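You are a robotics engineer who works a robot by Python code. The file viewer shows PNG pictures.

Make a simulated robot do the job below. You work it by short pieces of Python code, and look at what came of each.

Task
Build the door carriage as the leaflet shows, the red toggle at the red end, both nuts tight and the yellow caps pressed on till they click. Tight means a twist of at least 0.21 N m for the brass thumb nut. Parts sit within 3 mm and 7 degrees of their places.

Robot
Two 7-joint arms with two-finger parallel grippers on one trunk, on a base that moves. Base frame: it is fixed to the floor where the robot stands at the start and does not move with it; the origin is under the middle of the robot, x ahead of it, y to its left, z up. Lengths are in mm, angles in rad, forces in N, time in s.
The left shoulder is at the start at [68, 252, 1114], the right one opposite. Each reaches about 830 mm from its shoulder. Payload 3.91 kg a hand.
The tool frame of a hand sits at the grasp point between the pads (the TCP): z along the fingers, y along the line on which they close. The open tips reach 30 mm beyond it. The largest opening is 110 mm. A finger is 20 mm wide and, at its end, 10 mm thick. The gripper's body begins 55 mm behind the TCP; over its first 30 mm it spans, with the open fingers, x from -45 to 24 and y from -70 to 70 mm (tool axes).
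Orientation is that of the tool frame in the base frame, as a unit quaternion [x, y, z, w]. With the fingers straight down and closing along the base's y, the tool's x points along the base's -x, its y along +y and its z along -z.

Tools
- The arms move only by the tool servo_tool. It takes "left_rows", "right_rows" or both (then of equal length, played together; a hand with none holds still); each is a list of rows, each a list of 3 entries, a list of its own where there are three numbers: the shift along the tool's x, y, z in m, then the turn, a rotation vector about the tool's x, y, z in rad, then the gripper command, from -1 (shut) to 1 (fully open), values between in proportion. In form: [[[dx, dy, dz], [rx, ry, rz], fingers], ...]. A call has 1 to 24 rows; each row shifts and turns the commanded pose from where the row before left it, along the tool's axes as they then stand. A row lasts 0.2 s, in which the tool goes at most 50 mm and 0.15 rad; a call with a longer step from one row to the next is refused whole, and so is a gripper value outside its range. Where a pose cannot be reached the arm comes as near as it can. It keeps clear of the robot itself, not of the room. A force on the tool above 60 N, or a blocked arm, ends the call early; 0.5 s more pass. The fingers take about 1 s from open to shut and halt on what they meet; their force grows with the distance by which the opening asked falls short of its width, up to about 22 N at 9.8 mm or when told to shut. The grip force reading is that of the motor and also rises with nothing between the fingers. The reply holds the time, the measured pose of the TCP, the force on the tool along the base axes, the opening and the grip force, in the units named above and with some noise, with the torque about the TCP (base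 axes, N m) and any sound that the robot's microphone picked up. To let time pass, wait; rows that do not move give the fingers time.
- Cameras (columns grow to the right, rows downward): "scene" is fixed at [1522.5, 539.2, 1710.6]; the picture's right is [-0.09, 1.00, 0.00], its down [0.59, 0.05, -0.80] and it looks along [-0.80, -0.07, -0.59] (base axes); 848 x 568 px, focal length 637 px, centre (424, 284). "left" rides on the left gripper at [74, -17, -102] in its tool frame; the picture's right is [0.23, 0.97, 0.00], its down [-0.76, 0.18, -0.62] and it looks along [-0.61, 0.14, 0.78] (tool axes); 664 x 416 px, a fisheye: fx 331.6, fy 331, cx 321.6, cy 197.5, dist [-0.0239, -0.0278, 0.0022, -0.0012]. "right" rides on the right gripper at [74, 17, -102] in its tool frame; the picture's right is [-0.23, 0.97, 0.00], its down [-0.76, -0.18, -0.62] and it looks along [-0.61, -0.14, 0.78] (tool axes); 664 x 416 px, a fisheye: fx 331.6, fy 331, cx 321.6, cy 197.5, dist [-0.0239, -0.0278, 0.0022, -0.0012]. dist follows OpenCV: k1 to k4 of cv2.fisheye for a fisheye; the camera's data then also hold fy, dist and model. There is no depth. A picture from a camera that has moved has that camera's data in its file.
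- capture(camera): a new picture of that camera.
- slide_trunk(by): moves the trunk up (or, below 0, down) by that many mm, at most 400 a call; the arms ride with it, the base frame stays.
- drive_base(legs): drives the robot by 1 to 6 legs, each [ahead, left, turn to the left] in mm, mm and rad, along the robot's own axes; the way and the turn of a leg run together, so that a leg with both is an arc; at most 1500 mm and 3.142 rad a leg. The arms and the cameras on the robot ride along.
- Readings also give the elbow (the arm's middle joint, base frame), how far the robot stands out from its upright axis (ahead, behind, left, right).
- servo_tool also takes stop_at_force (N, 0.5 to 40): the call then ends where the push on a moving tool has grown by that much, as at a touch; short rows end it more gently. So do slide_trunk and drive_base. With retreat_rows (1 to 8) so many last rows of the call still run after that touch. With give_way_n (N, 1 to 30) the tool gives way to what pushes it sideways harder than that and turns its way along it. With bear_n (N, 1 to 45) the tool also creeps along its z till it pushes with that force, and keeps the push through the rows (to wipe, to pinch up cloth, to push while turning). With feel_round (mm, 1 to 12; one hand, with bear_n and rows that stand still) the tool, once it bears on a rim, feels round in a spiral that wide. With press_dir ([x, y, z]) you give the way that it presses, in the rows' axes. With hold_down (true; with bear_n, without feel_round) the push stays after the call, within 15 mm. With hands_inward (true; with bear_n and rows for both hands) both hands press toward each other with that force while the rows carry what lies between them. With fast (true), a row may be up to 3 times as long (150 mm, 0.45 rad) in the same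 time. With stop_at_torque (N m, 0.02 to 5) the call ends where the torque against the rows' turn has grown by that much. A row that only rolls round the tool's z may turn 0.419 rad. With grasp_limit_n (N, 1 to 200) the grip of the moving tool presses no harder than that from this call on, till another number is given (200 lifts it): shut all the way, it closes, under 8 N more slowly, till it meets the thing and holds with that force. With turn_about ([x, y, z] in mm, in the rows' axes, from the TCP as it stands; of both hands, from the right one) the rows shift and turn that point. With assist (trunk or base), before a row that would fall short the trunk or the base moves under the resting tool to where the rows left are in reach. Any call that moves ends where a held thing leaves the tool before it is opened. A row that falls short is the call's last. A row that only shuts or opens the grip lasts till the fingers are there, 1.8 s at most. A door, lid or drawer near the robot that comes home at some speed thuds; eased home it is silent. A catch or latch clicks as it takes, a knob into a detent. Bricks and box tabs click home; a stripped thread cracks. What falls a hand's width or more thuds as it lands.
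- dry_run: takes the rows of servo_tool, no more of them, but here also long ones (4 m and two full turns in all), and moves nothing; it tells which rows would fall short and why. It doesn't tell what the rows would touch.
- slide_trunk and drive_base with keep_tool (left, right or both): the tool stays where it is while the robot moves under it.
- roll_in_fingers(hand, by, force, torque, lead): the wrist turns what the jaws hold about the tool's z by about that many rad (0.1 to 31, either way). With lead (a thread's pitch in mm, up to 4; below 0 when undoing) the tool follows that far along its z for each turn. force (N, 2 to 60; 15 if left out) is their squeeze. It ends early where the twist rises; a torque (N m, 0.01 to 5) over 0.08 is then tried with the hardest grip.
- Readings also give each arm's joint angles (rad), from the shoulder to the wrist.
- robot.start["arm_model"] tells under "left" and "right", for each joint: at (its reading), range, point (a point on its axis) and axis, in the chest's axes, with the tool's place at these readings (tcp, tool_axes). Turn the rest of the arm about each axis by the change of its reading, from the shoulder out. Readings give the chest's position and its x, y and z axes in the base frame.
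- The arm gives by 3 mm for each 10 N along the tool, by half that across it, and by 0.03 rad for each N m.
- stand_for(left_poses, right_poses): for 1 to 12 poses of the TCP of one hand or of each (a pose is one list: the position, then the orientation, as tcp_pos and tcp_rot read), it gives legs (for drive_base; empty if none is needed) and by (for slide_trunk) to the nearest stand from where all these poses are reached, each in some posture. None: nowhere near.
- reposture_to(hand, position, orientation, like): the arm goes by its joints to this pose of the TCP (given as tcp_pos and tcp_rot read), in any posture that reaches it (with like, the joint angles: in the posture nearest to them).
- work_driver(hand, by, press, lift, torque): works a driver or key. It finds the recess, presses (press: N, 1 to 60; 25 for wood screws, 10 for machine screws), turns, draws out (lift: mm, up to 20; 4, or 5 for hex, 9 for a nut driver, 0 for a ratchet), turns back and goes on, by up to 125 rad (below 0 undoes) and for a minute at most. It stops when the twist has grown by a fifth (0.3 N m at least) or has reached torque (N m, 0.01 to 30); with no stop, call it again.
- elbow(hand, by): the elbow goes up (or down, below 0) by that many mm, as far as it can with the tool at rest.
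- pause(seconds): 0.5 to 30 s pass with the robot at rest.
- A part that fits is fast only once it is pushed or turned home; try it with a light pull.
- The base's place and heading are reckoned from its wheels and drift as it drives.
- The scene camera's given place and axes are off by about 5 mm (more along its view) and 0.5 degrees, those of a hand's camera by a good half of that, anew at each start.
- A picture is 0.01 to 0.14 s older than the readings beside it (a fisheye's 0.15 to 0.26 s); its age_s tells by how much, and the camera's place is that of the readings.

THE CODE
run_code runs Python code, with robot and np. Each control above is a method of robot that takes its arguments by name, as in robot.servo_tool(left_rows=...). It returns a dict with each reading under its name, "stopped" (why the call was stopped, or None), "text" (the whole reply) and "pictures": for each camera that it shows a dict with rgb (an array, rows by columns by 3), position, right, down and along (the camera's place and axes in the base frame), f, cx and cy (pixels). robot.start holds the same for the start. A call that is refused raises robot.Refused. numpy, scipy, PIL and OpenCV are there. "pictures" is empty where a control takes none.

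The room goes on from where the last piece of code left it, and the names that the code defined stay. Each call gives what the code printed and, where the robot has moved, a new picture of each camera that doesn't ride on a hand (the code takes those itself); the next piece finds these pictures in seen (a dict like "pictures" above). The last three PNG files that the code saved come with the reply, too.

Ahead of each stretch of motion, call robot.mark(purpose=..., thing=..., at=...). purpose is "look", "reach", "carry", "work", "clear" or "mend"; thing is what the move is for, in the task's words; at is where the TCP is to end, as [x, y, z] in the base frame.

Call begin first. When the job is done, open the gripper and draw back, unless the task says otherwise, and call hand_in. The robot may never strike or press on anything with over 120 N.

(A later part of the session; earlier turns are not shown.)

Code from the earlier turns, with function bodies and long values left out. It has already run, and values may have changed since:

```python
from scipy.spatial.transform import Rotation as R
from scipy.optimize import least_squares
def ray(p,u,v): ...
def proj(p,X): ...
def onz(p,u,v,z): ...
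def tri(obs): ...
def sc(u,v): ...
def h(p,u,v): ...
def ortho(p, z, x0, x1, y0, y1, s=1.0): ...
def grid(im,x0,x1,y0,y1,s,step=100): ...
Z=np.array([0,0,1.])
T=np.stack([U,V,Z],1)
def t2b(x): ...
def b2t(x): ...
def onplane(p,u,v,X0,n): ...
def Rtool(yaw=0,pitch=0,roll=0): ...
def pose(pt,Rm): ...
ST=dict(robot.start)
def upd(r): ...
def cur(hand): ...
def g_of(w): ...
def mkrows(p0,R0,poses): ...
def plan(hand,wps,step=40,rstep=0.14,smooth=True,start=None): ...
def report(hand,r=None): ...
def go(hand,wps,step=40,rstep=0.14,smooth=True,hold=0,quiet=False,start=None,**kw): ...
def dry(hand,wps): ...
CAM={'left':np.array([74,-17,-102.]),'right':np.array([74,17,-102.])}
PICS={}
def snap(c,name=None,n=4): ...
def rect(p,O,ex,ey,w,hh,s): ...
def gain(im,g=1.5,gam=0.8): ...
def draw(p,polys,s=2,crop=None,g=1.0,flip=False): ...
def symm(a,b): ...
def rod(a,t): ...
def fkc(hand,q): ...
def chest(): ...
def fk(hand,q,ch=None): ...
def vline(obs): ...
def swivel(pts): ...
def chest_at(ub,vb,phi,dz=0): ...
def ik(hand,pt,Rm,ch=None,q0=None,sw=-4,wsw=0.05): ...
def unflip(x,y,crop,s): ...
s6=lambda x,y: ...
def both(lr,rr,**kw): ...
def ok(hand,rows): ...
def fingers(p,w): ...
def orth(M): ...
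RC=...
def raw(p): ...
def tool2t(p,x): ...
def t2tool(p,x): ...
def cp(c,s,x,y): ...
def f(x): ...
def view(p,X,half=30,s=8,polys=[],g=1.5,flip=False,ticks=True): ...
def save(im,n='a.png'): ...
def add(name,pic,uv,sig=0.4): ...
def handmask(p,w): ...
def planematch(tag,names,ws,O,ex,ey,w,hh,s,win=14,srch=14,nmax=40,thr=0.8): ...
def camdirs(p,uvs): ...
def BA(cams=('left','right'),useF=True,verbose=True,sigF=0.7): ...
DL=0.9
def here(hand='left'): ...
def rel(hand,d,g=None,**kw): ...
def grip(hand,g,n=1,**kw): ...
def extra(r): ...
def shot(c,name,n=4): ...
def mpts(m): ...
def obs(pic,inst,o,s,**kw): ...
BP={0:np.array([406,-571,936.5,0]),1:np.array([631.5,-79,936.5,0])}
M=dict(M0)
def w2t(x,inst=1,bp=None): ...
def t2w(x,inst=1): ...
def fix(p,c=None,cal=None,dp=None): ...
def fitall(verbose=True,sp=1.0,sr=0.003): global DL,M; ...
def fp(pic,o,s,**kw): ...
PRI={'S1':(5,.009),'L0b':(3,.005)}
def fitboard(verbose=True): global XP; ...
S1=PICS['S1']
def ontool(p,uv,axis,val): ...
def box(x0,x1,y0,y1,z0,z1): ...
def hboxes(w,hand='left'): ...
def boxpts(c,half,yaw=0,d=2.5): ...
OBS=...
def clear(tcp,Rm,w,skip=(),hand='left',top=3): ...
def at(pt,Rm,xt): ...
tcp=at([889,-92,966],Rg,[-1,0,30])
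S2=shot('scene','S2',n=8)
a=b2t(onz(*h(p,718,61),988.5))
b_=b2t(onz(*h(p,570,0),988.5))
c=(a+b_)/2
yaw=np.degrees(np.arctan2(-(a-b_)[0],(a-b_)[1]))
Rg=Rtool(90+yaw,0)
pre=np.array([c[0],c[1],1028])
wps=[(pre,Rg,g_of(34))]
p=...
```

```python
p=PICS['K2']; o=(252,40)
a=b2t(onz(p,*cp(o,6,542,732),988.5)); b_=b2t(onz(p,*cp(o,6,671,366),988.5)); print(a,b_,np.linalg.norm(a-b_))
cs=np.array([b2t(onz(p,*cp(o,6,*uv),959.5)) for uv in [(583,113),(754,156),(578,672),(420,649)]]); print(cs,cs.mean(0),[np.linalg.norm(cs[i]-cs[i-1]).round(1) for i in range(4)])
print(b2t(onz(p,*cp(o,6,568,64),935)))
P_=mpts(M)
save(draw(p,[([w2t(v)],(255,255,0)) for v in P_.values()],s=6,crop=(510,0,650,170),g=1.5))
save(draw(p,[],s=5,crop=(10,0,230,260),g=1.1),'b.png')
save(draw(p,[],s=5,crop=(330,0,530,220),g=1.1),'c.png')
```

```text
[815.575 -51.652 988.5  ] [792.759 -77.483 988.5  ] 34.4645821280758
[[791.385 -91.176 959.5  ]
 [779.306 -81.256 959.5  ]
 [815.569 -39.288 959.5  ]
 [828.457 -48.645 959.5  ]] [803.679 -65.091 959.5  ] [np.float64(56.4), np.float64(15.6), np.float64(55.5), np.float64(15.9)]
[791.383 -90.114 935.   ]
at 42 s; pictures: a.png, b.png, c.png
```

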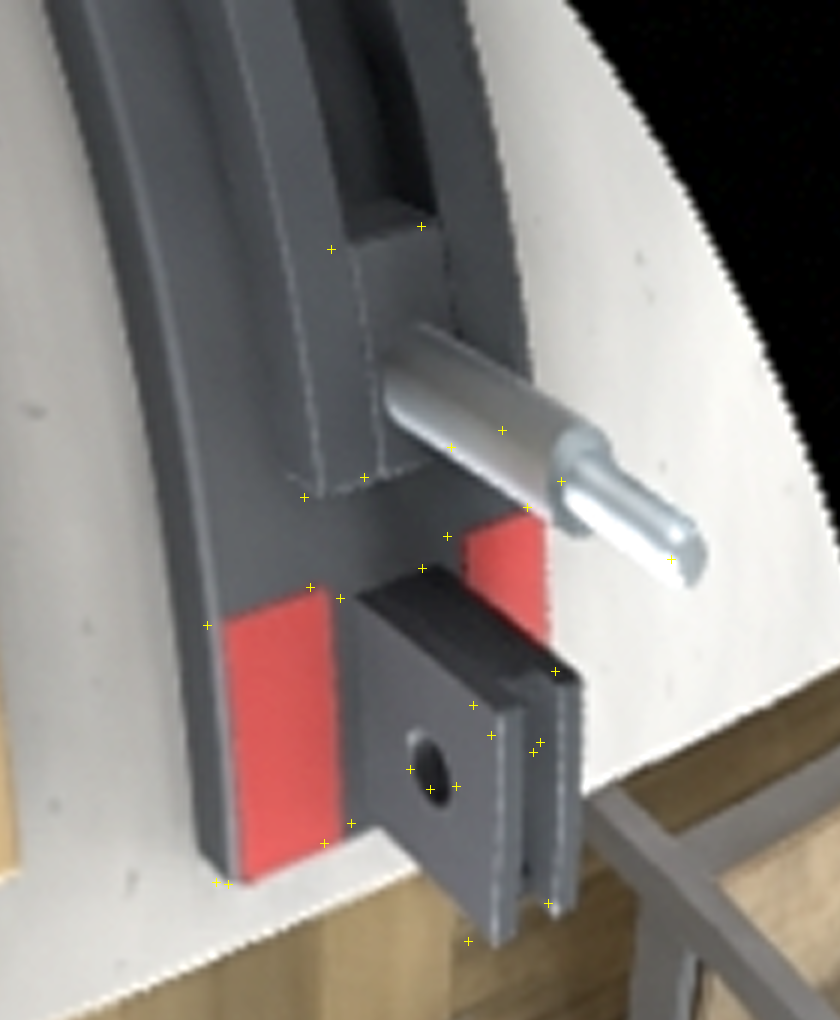

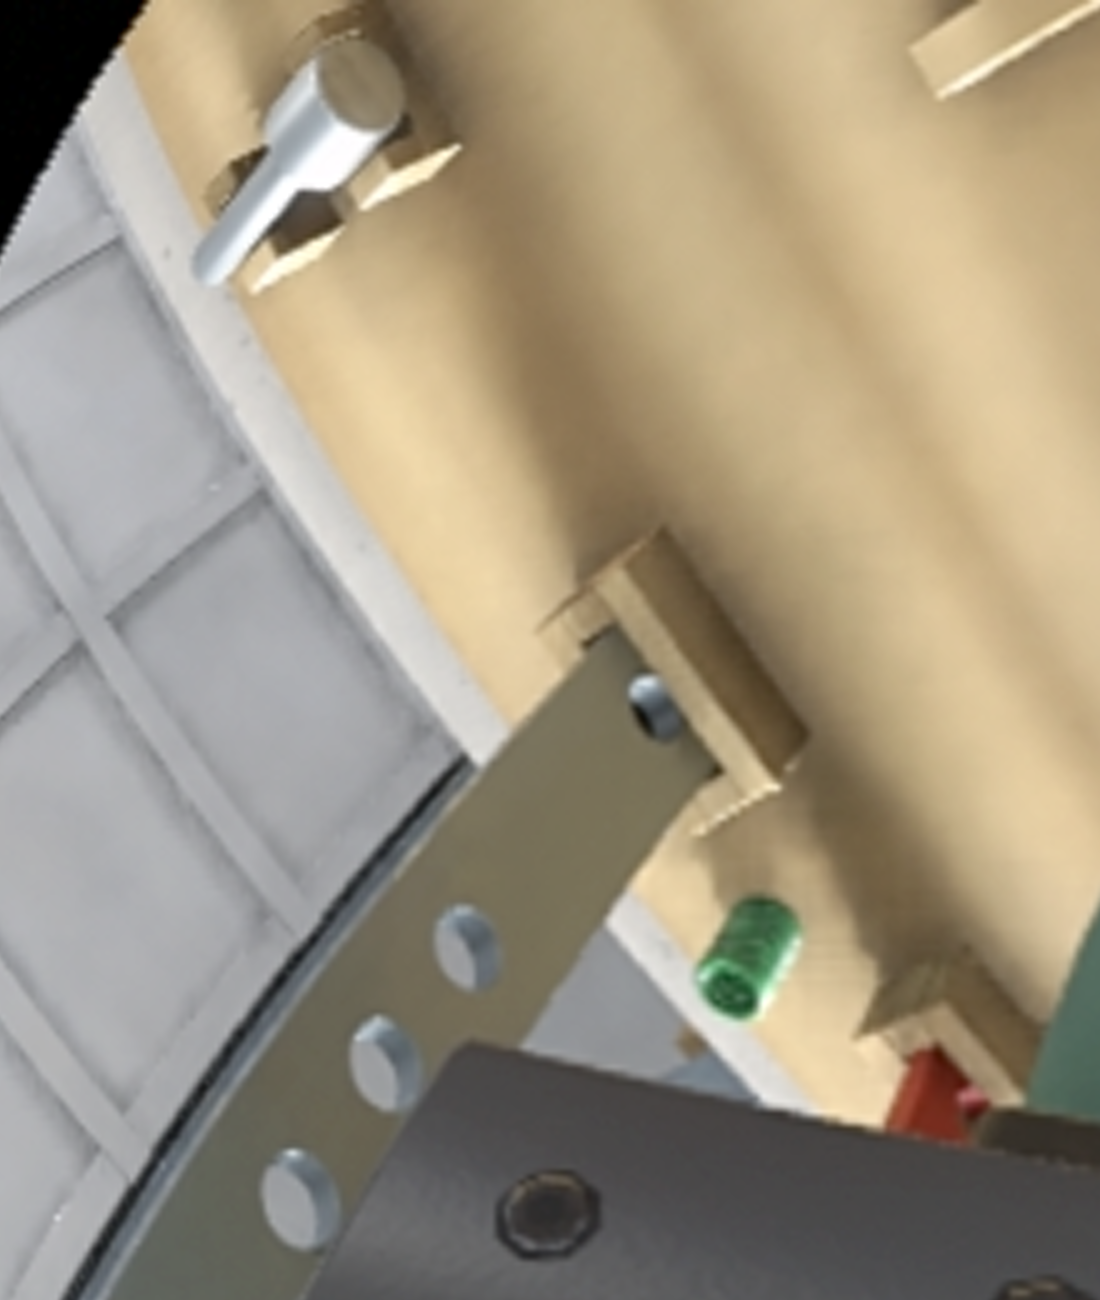

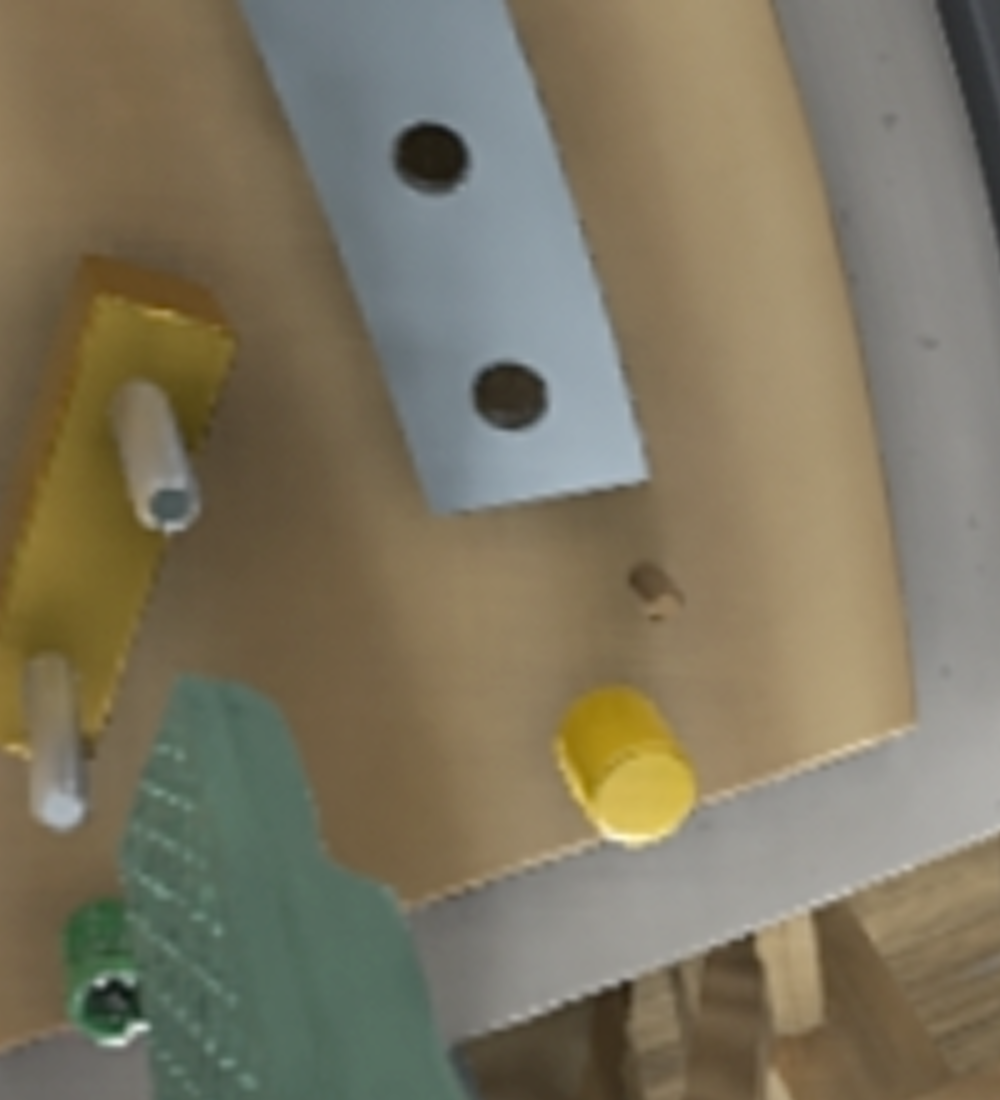

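```python
obs('K2',1,(510,0),6,rMO=(225,620),rMI=(328,585),rEI=(343,838),rEO=(247,881),railrR=(322,495),grrR=(381,477),pkrR=(351,248),pkfR=(439,222),stR=(693,557),coR=(582,482),holerR=(429,768),ctirR=(499,711),ctifR=(583,680),ctorR=(493,949),ctofR=(576,906),cbirR=(357,594),fMI=(463,532))
fp('K2',(330,0),5,h1=(510,396),h2=(432,159),cap1=(645,796),g1=(112,1002),bc=(915,725))
fp('K2',(10,0),5,g2=(728,990),barh3=(467,949),barh2=(386,1064),barh1=(300,1199),barh0=(657,709),sB0=(622,569),sB1=(781,788),sB2=(697,835),sB0b=(666,524),sB1b=(808,735),pinB=(362,84))
fp('K1',(275,115),6,g2=(593,402),barh3=(208,683),barh0=(229,323),togh=(902,233),sB0=(70,288),sB1=(381,236),sB2=(408,357),sB0b=(80,214),sB1b=(378,168))
fp('K1',(0,0),2,nut1=(250,107),nut2=(131,236),cap2=(255,325))
fp('S1',(380,235),6,nut1=(537,503),nut2=(397,689),cap2=(645,724),g2=(1188,492))
PRI.update(K1=(1.5,.005),K2=(1.5,.005))
Rg=Rtool(90-41.3,0)
go('left',[([804,-65,1021],Rg),([804,-65,980],)],step=22,smooth=False,hold=1)
p=shot('left','K3'); save(draw(p,[],g=1.1))
cs=np.array([[815.6,-39.3],[828.4,-48.7],[791.4,-91.2],[779.3,-81.2],[815.6,-39.3]])
save(draw(p,[(np.c_[cs,np.full(5,959.5)],(255,0,0))],g=1.1))
```

```text
left tcp [804.3 -66.5 979.4] z [ 0.004 -0.004 -1.   ] y [-0.751  0.661 -0.006] F [ 0.5  0.7 -0.9] M [ 0.02 -0.02  0.  ] w 34.0 gf 0.0 stop None t 43.2
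K3 camH-read [0.68 1.24 0.5 ] fk-read [0.24 1.65 1.46]
at 43 s; pictures: scene, a.png
```

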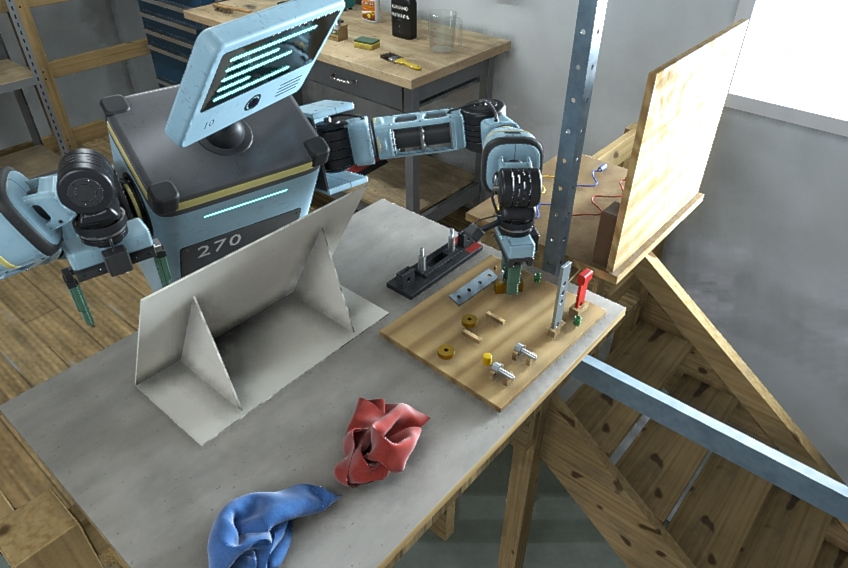

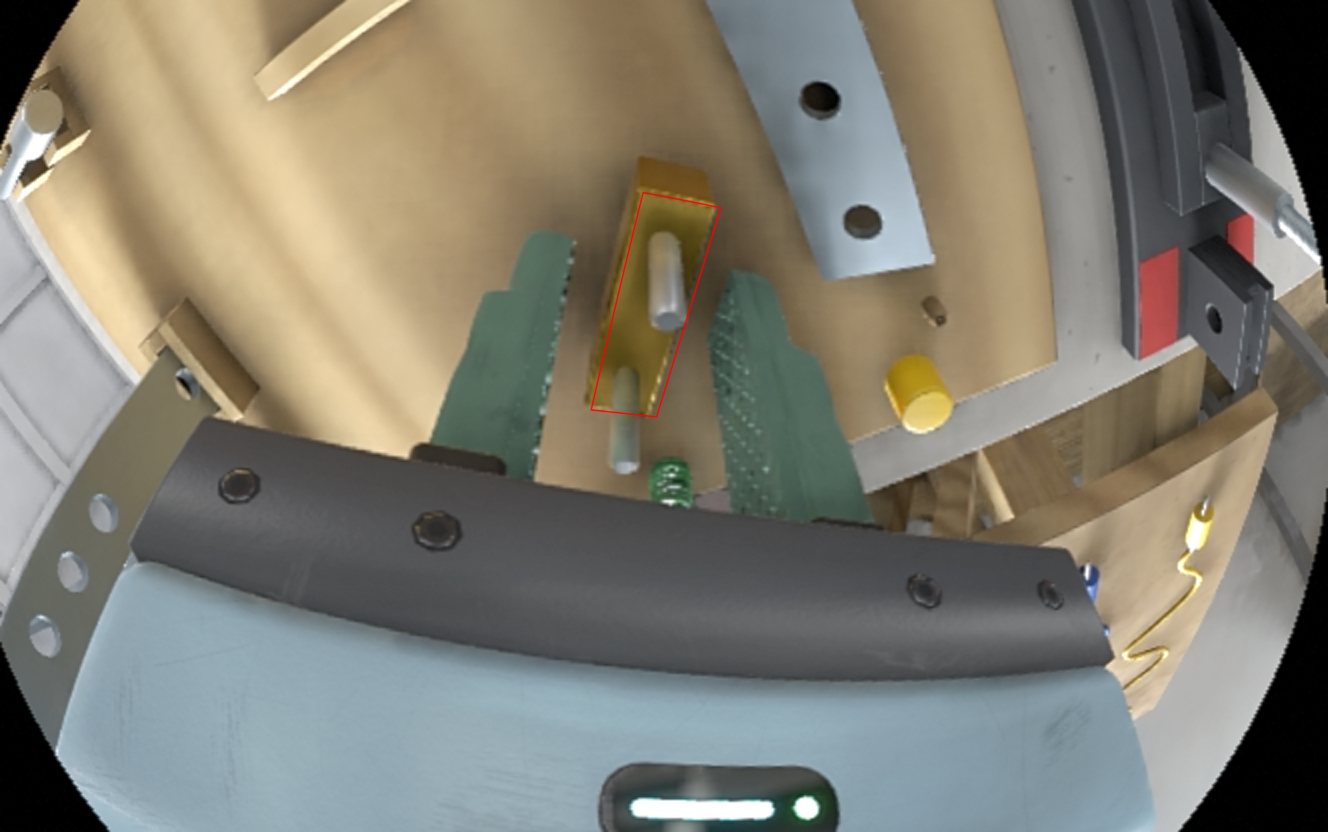

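```python
grip('left',-1)
print('work yaw',np.degrees(BP[1][3]))
Rw=Rtool(90+np.degrees(BP[1][3]),0)
robot.mark(purpose='carry',thing='brass block',at=list(t2b([634,-81,981])))
wps=[([803,-66,1010],),([760,-70,1048],Rtool(65)),([660,-80,1048],Rw),([633.8,-81,1030],),([633.8,-81,997],)]
if abs(ST['left_width']-16)<3 and ok('left',plan('left',wps,step=30)):
    go('left',wps,step=30,hold=2); p=shot('left','W2'); P_=mpts(M)
    save(draw(p,[([w2t(v)],(255,255,0)) for v in P_.values()],s=5,crop=(230,0,430,255),g=1.5))
```

```text
left tcp [804.4 -66.6 979.4] z [ 0.004 -0.004 -1.   ] y [-0.751  0.661 -0.006] F [-0.4  0.9  0.1] M [-0.    0.02  0.01] w 15.5 gf 22.1 stop None t 44.0
work yaw -0.7134015134313108
left tcp [634.2 -79.8 996.1] z [ 0.004  0.001 -1.   ] y [-1.     0.012 -0.004] F [-0.4  0.3 -2.3] M [ 0.   -0.02 -0.04] w 15.5 gf 21.9 stop None t 46.4
W2 camH-read [-0.95 -0.07  0.72] fk-read [0.09 0.18 0.62]
at 46 s; pictures: scene, a.png
```

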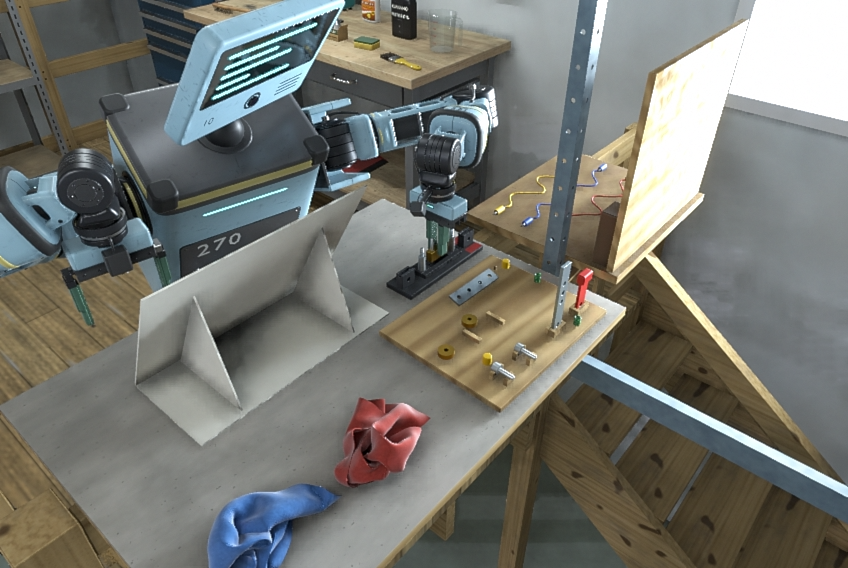

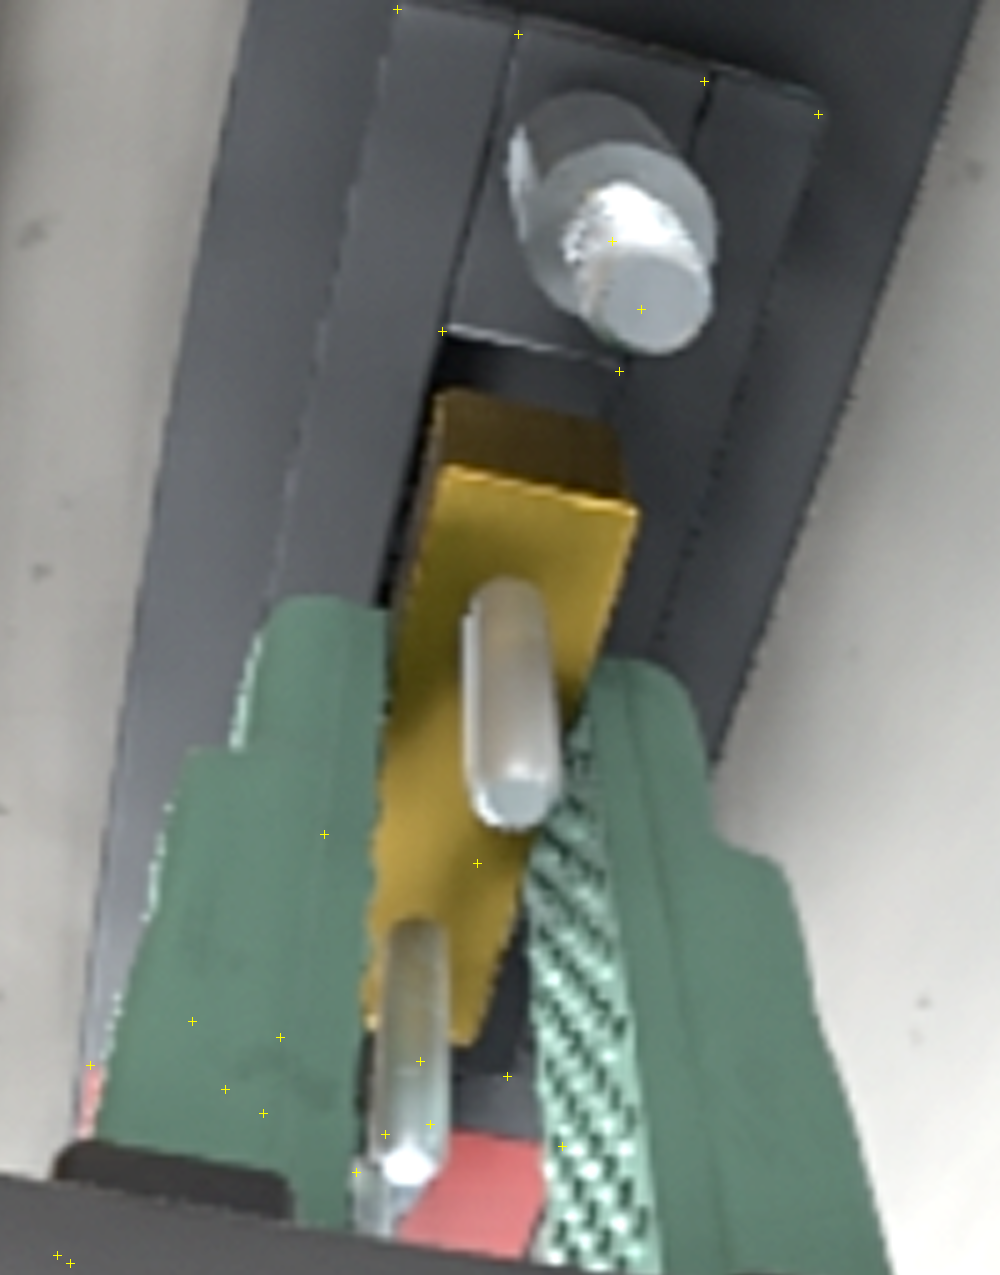

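```python
obs('W2',1,(230,0),5,grrG=(519,22),grfG=(713,71),railfG=(830,106),pkrG=(444,326),pkfG=(626,365),stG=(652,301),coG=(620,236),rMO=(88,1063))
res=fitall()
def pnp(p,pts,uvs,x0,sig,Rn=np.eye(3)):
    """pose of held part in tool frame: x0=[t(3), rotvec(3)], prior sig"""
    pts=np.array(pts,float); uvs=np.array(uvs,float); x0=np.array(x0,float)
    def f(x):
        X=pts@(R.from_rotvec(x[3:]).as_matrix()@Rn).T+x[:3]
        return np.concatenate([((proj(p,tool2t(p,X)@T.T)-uvs)/0.5).ravel(),(x-x0)/sig])
    r=least_squares(f,x0,x_scale=[1,1,1,.02,.02,.02]); print('pnp',r.x[:3].round(2),np.degrees(r.x[3:]).round(2),'res px',(r.fun[:-6]/2).round(1)); return r.x
p=PICS['W2']
# block in tool axes, origin at bottom centre (z down)
pts=[[28,-8,-24],[28,8,-24],[-28,8,-24],[-28,-8,-24],[28,-8,0],[28,8,0],[17,0,-53],[-17,0,-53]]
uvs=[cp((230,0),5,*uv) for uv in [(443,463),(640,508),(473,1048),(361,1026),(437,386),(612,424),(518,801),(409,1166)]]
xb=pnp(p,pts,uvs,[0,0,44.4,0,0,0],[3,.5,1.5,.01,.02,.01])
for b_ in ([28,0,0],[0,0,0],[-28,0,0]): print(t2w(tool2t(p,xb[:3]+R.from_rotvec(xb[3:]).apply(b_))))
```

```text
{'pw': '33.8(0.8)', 'pl': '117.4(0.9)', 'rw': '19.6(0.1)', 'rl': '59.3(0.3)', 'rh': '9.2(0.4)', 'gw': '8.7(0.1)', 'pk': '29.3(0.2)', 'r0': '77.2(0.4)', 'r1': '117.4(0.5)', 'a0': '13.8(0.2)', 'a1': '32.2(0.2)', 'sb': '47.9(0.2)', 'ch': '41.8(0.5)', 'sh': '61.7(0.5)', 'cb': '98.3(0.5)', 'cw': '8.4(0.2)', 'cl': '17.6(0.2)', 'cH': '31.8(0.4)', 'hh': '16.0(0.6)'}
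DL 1.08 {0: array([ 406.224, -570.397,  938.727,    0.008]), 1: array([633.919, -81.683, 937.773,  -0.012])}
left [-1.68 -0.55 -0.39  0.19  4.07  3.71] [0.42 0.32 0.59 2.26 1.88 1.56]
right [ 0.87 -1.52  0.   -2.38 -0.59 -2.29] [1.54 1.45 1.76 4.43 3.93 3.69]
W1 rms 0.54 max 1.28 [-0.4 -0.4  1.1 -1.7 -0.5  0.5]
B2 rms 0.50 max 1.14 [ 1.1  0.6  0.4 -2.1  2.1  3.9]
B1 rms 0.48 max 1.35 [-0.8 -0.7 -0.2  0.3  0.2  2.5]
B0 rms 0.44 max 0.90 [-0.4  0.5  0.1 -1.3 -1.6 -3.9]
L0 rms 0.46 max 1.07 [ 0.3 -0.   0.1  0.3 -0.6  0. ]
L1 rms 0.64 max 1.77 [ 0.  -0.2 -0.3  1.4 -0.6 -2. ]
lf0 rms 0.53 max 1.35 [-0.1 -0.2 -0.1 -0.9 -0.9  0.2]
K2 rms 0.29 max 0.78 [ 0.8 -0.1 -0.6  0.1 -1.7 -1.4]
W2 rms 0.29 max 0.68 [-0.3  0.6 -0.5  2.2  0.8  1.2]
F rms 0.32 max 0.79 
pnp [-0.45  1.07 43.32] [-0.95 -0.56 -1.72] res px [-1.   1.8 -0.4  0.8  3.5  0.1 -7.  -0.7  1.3 -0.2  0.6 -0.9 -0.3 -0.6  2.5 -0.4]
[ -0.239 -25.023  14.223]
[-1.077  2.962 14.546]
[-1.915 30.948 14.87 ]
at 46 s; pictures: none, as the robot has not moved
```

```python
idx=[0,1,2,4,5,6,7]
xb=pnp(p,[pts[i] for i in idx],[uvs[i] for i in idx],[0,0,44.4,0,0,0],[3,.7,1.5,.02,.02,.02])
for b_ in ([28,0,0],[0,0,0],[-28,0,0]): print(t2w(tool2t(p,xb[:3]+R.from_rotvec(xb[3:]).apply(b_))))
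Bx=lambda xb:xb[:3]+R.from_rotvec(xb[3:]).apply(box(-28,28,-8,8,-24,0))
save(draw(p,[(tool2t(p,Bx(xb)),(255,0,0)),(w2t(box(-8.5,8.5,-29,29,9.2,9.2)),(0,255,255))]+fingers(p,15.5+2*DL),s=5,crop=(230,0,430,255),g=1.5))
```

```text
pnp [-0.2  -0.19 42.57] [-0.13 -0.78  0.12] res px [-0.7  1.1 -0.2  1.  -0.1  0.4  0.8 -0.9 -0.1 -0.7  0.3 -0.7  0.2 -0.2]
[  0.132 -25.286  14.872]
[ 0.188  2.711 15.298]
[ 0.244 30.707 15.725]
at 46 s; pictures: a.png
```

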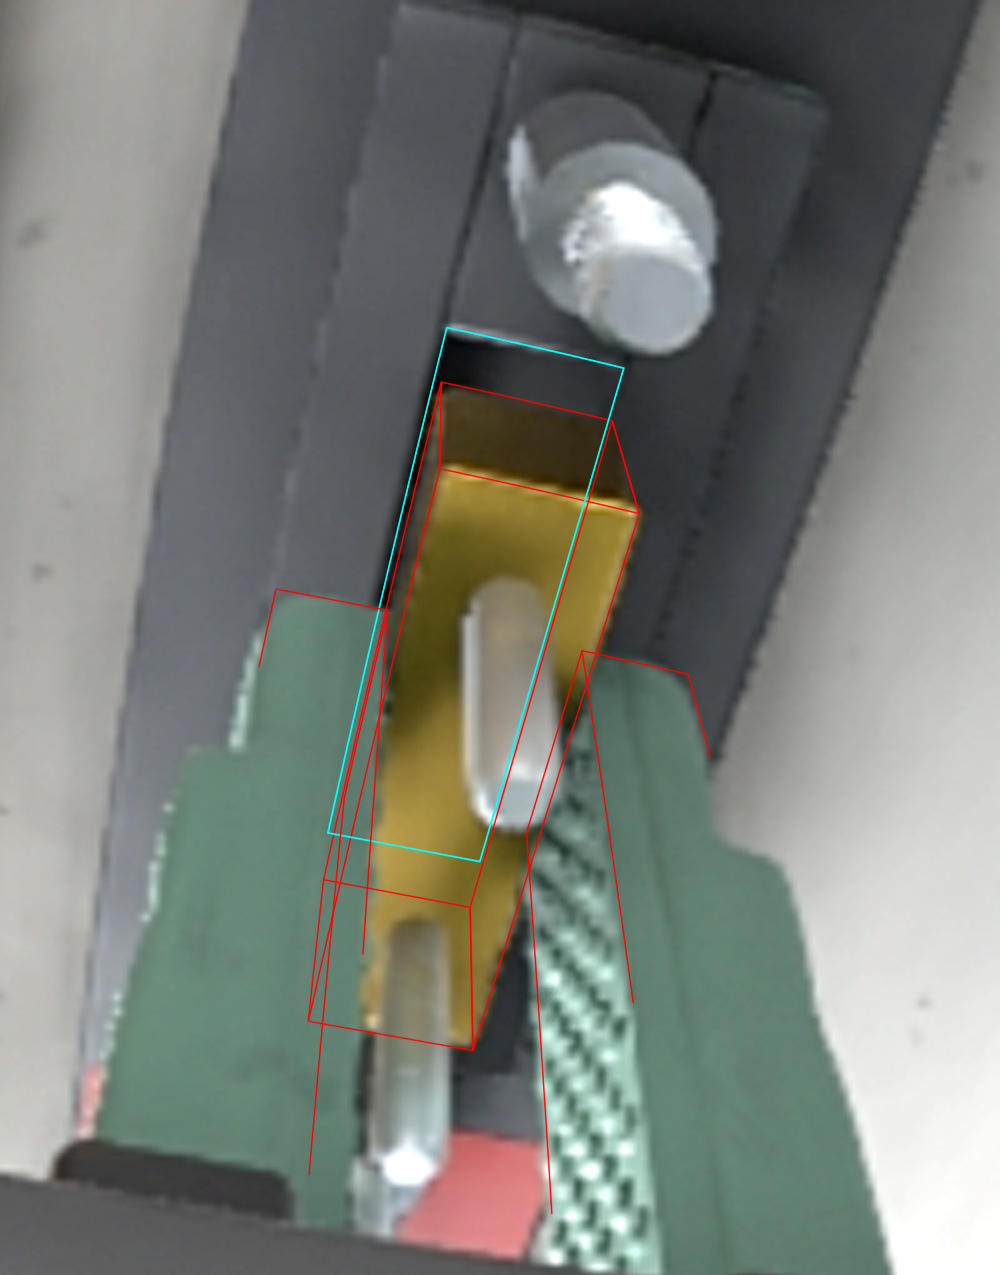

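```python
def report(hand,r=None):
    p,Rm=cur(hand)
    print(hand,'tcp',b2t(p).round(1),'z',b2t(Rm[:,2]),'y',b2t(Rm[:,1]),'F',b2t(ST[hand+'_force']).round(1),'M',b2t(ST[hand+'_moment']).round(2),'w',ST[hand+'_width'],'gf',ST[hand+'_grip_force'],'t',ST['time_s'])
x=here()
go('left',[(x+[-0.1,-2.9,-2.5],),(x+[-0.1,-2.9,-18],)],step=3,smooth=False,stop_at_force=4)
p=shot('left','W3'); P_=mpts(M)
save(draw(p,[([w2t(v)],(255,255,0)) for v in P_.values()],s=5,crop=(230,0,430,255),g=1.5))
```

```text
>> stopped in row 6 (left hand): the force on the tool changed by as much as was asked; the commanded pose now lies on the row's line, as far along as the tool got
left tcp [634.3 -84.5 990.1] z [ 0.004  0.001 -1.   ] y [-1.     0.015 -0.004] F [-0.2 -0.8 -1.6] M [-0.02 -0.01 -0.02] w 15.5 gf 22.1 t 48.2
W3 camH-read [-0.56  1.59 -0.38] fk-read [ 0.22  0.42 -0.43]
at 48 s; pictures: scene, a.png
```

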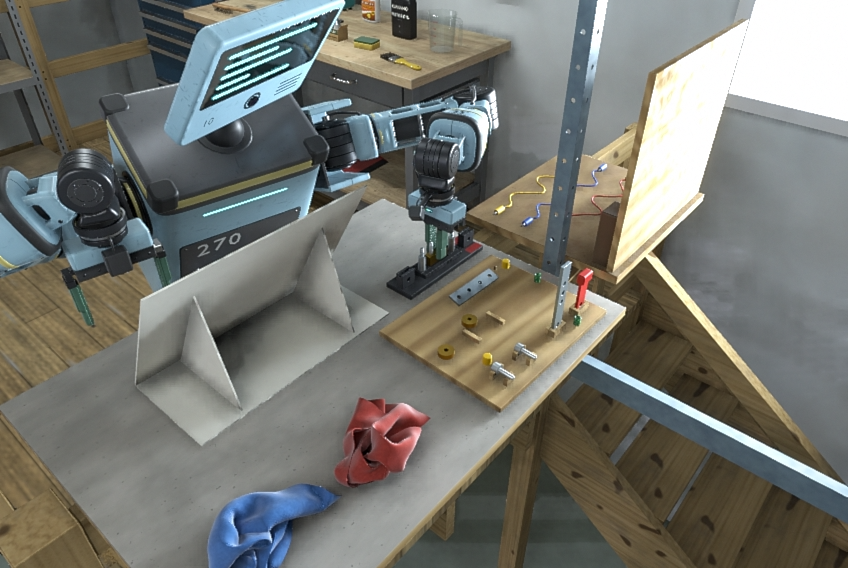

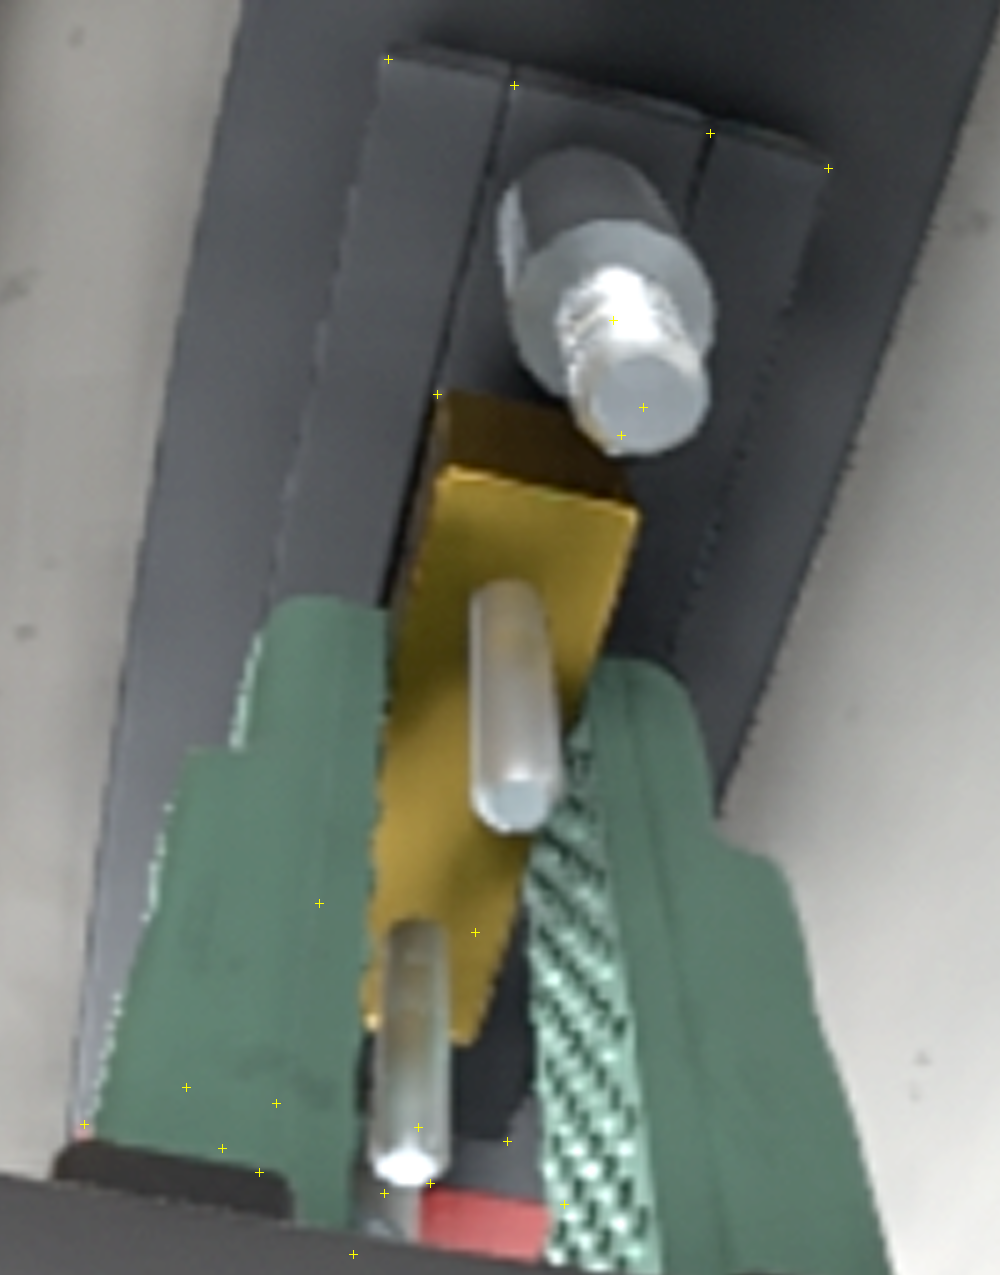

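```python
def camH(hand='left'):
    q=robot.capture(camera=hand)['pictures'][hand]; pos,Rc=raw(q); Rh=Rc@RC[hand].T; return b2t(pos-Rh@CAM[hand])
rel('left',[-0.1,1.5,0.3]); print(camH())
```

```text
left tcp [634.4 -83.7 989.1] z [ 0.004  0.001 -1.   ] y [-1.     0.015 -0.004] F [ 0.2 -1.  -2.7] M [-0.    0.02 -0.01] w 15.5 gf 22.0 t 48.5
[634.474 -81.847 989.037]
at 49 s; pictures: scene
```

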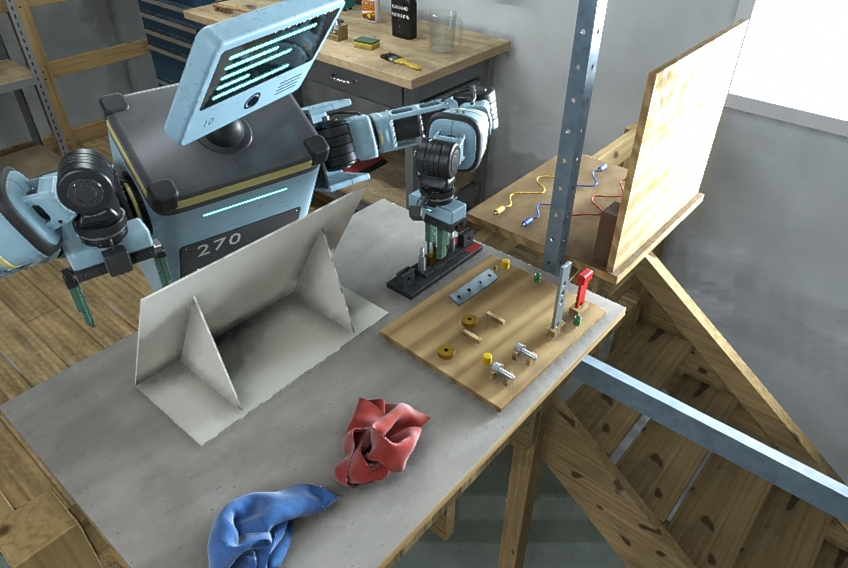

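```python
x=here()
go('left',[(x+[-0.1,0.6,-1.5],),(x+[-0.1,0.6,-11],)],step=2,smooth=False,stop_at_force=6); print(camH())
p=shot('left','W4'); P_=mpts(M)
save(draw(p,[([w2t(v)],(255,255,0)) for v in P_.values()],s=5,crop=(230,0,430,255),g=1.5))
```

```text
left tcp [633.9 -81.  979.4] z [ 0.004  0.001 -1.   ] y [-1.     0.015 -0.004] F [ 0.5 -0.5 -1.8] M [-0.   -0.01 -0.03] w 15.5 gf 22.2 t 50.0
[633.237 -81.489 978.419]
W4 camH-read [-0.65 -0.52 -0.98] fk-read [ 0.85 -0.38  0.69]
at 50 s; pictures: scene, a.png
```

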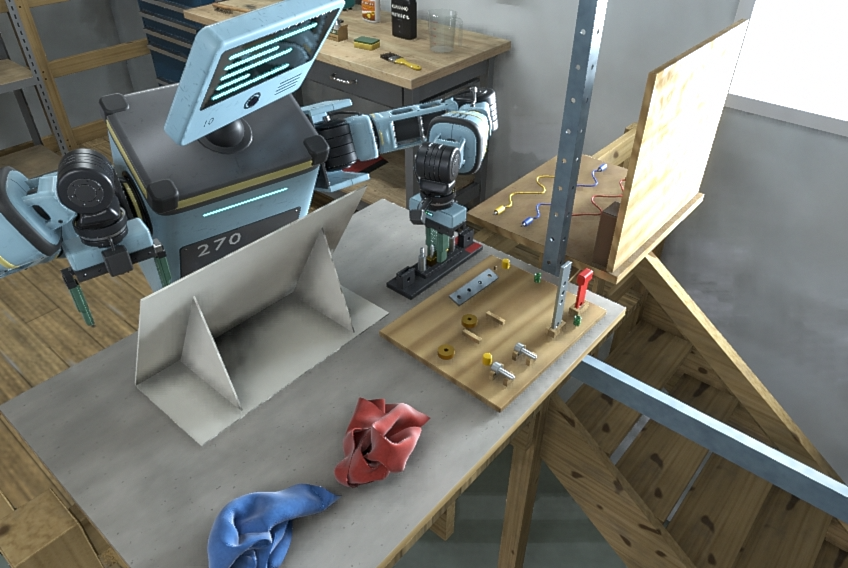

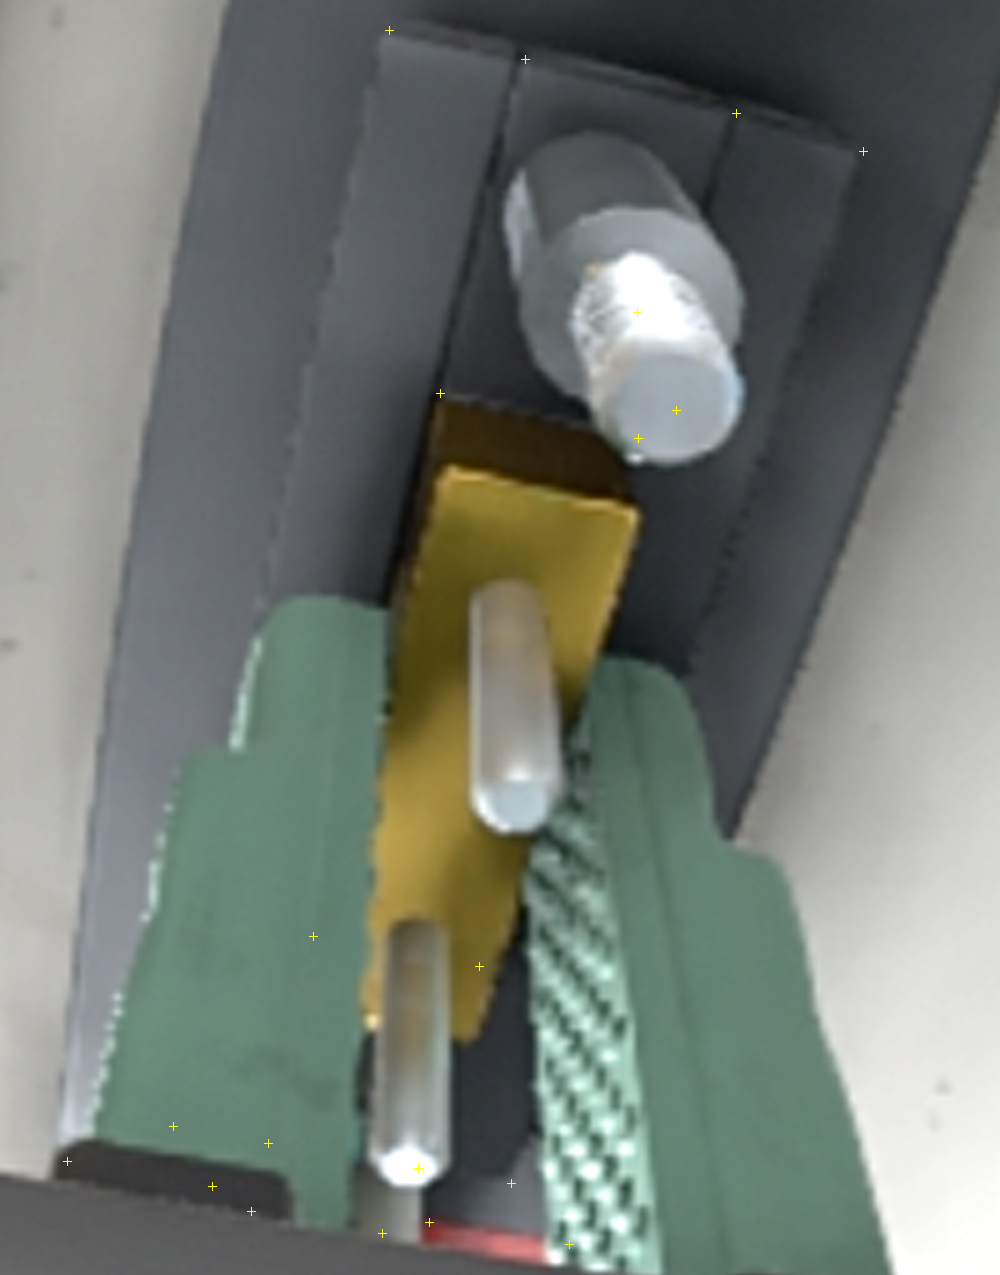

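```python
r=rel('left',[0,-0.3,-4],step=1,stop_at_force=4); print(camH())
```

```text
>> stopped in row 3 (left hand): the force on the tool changed by as much as was asked; the commanded pose now lies on the row's line, as far along as the tool got
left tcp [633.8 -80.8 979.4] z [ 0.004  0.001 -1.   ] y [-1.     0.015 -0.004] F [ 0.3 -0.  -0.5] M [ 0.03 -0.02 -0.02] w 15.5 gf 21.9 t 51.0
[633.17  -81.349 978.496]
at 51 s; pictures: scene
```

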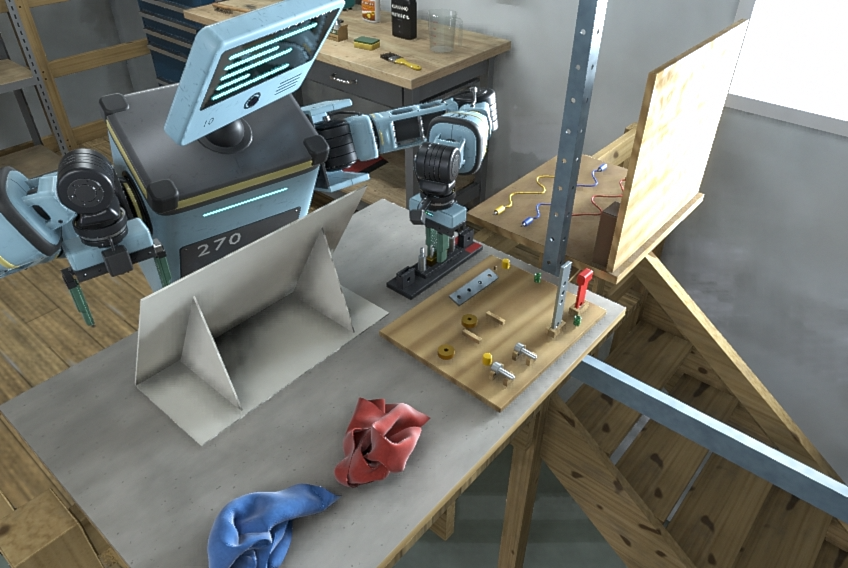

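```python
obs('W4',1,(230,0),5,grrG=(518,56),grfG=(731,112),railfG=(860,151),railrG=(382,32),pkrG=(439,394),stG=(674,408),coG=(634,308))
fitboard()
print()
def bearing(obs_): return vline(obs_)[:2].round(1)
# post edges
for n,pp,uv in [('S left',S1,cp((380,235),6,975,190)),('S mid',S1,cp((380,235),6,1066,170)),('S right',S1,cp((380,235),6,1120,100)),('W1 l',PICS['W1'],h(p,268,400)[1:]),('W1 r',PICS['W1'],h(p,320,412)[1:]),('L0 a',PICS['L0b'],cp((500,105),7,780,66)),('L0 b',PICS['L0b'],cp((500,105),7,800,205))]:
    o,d=ray(pp,*uv); o=b2t(o); d=b2t(d); print(n,[(round(o[0]+d[0]*(v-o[1])/d[1]),v) for v in (80,100,120,140)])
def armpolys(q,ch,hand='left'):
    _,_,pts=fk(hand,q,ch); pts=pts@T; return [(pts[[1,3,4,5,6]],(255,0,0))]+[([pts[5]+(pts[4]-pts[5])/np.linalg.norm(pts[4]-pts[5])*s+[0,0,dz]],(255,255,0)) for s in (50,100,150,200) for dz in (-50,0,50)]
save(draw(S2,armpolys(PICS['K1']['q'],PICS['K1']['ch']),s=4,crop=(290,60,620,290)))
save(draw(PICS['S0'],armpolys(robot.start['left_joint angles'],chest_at(0,0,-54.6)),s=5,crop=(240,20,480,190)),'b.png')
```

```text
K1 [ 0.3  1.6  0.7 -0.8  0.4 -3.7]
K2 [ -0.3   0.1   0.7  -1.3 -10.3  -2.6]
L0b [ 2.  -2.1 -0.8 -3.7  5.  -6.8]
S1 [ 7.5 -2.4 -2.2 -8.3  2.5  7. ]
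W1 [-0.4 -0.4  1.  -1.2  0.2  0.3]
{('peg', 'L0b'): array([ 1.5, -0.2]), ('railrG', 'W1'): array([ 1.3, -0.8]), ('coR', 'W1'): array([0.1, 1.3])}
bc [703.4  20.1 936.3]; cap1 [752.    1.3 952.6]; g1 [830.4   1.5 953.1]; h1 [751.9 -56.3 946.1]; h2 [750.4 -87.4 946. ]; h3 [ 748.6 -121.7  947. ]; h4 [ 747.5 -153.8  947. ]; bp1 [896.7 -77.5 988.5]; bp2 [ 880.7 -107.5  989.4]; bartop [ 938.1 -108.2 1086.4]; barh1 [ 939.4 -107.5 1045.8]; barh2 [ 939.2 -107.7 1025.2]; barh3 [ 938.2 -108.  1005.6]; togtop [ 940.1  -26.7 1025.5]; togh [941.3 -26.5 951.9]; blkA [ 867.8 -113.7  960.4]; blkB [ 879.4 -120.3  960.2]; peg [740.4 -19.7 943.3]; g2 [958.5 -67.3 955.3]; barh0 [ 936.6 -108.2  952.8]; sB0 [ 930.1 -126.9  948.5]; sB1 [930.2 -87.7 949.6]; sB2 [948.5 -88.8 950.7]; sB0b [ 930.4 -127.3  933.8]; sB1b [932.2 -88.4 934.3]; nut1 [ 806.3 -196.6  951.8]; nut2 [ 825.2 -289.9  952.1]; cap2 [ 889.1 -256.1  952.5]; 
S left [(796, 80), (786, 100), (775, 120), (765, 140)]
S mid [(830, 80), (820, 100), (811, 120), (801, 140)]
S right [(846, 80), (837, 100), (827, 120), (818, 140)]
W1 l [(813, 80), (826, 100), (839, 120), (852, 140)]
W1 r [(781, 80), (791, 100), (801, 120), (811, 140)]
L0 a [(753, 80), (781, 100), (810, 120), (839, 140)]
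L0 b [(799, 80), (831, 100), (863, 120), (895, 140)]
at 51 s; pictures: a.png, b.png
```

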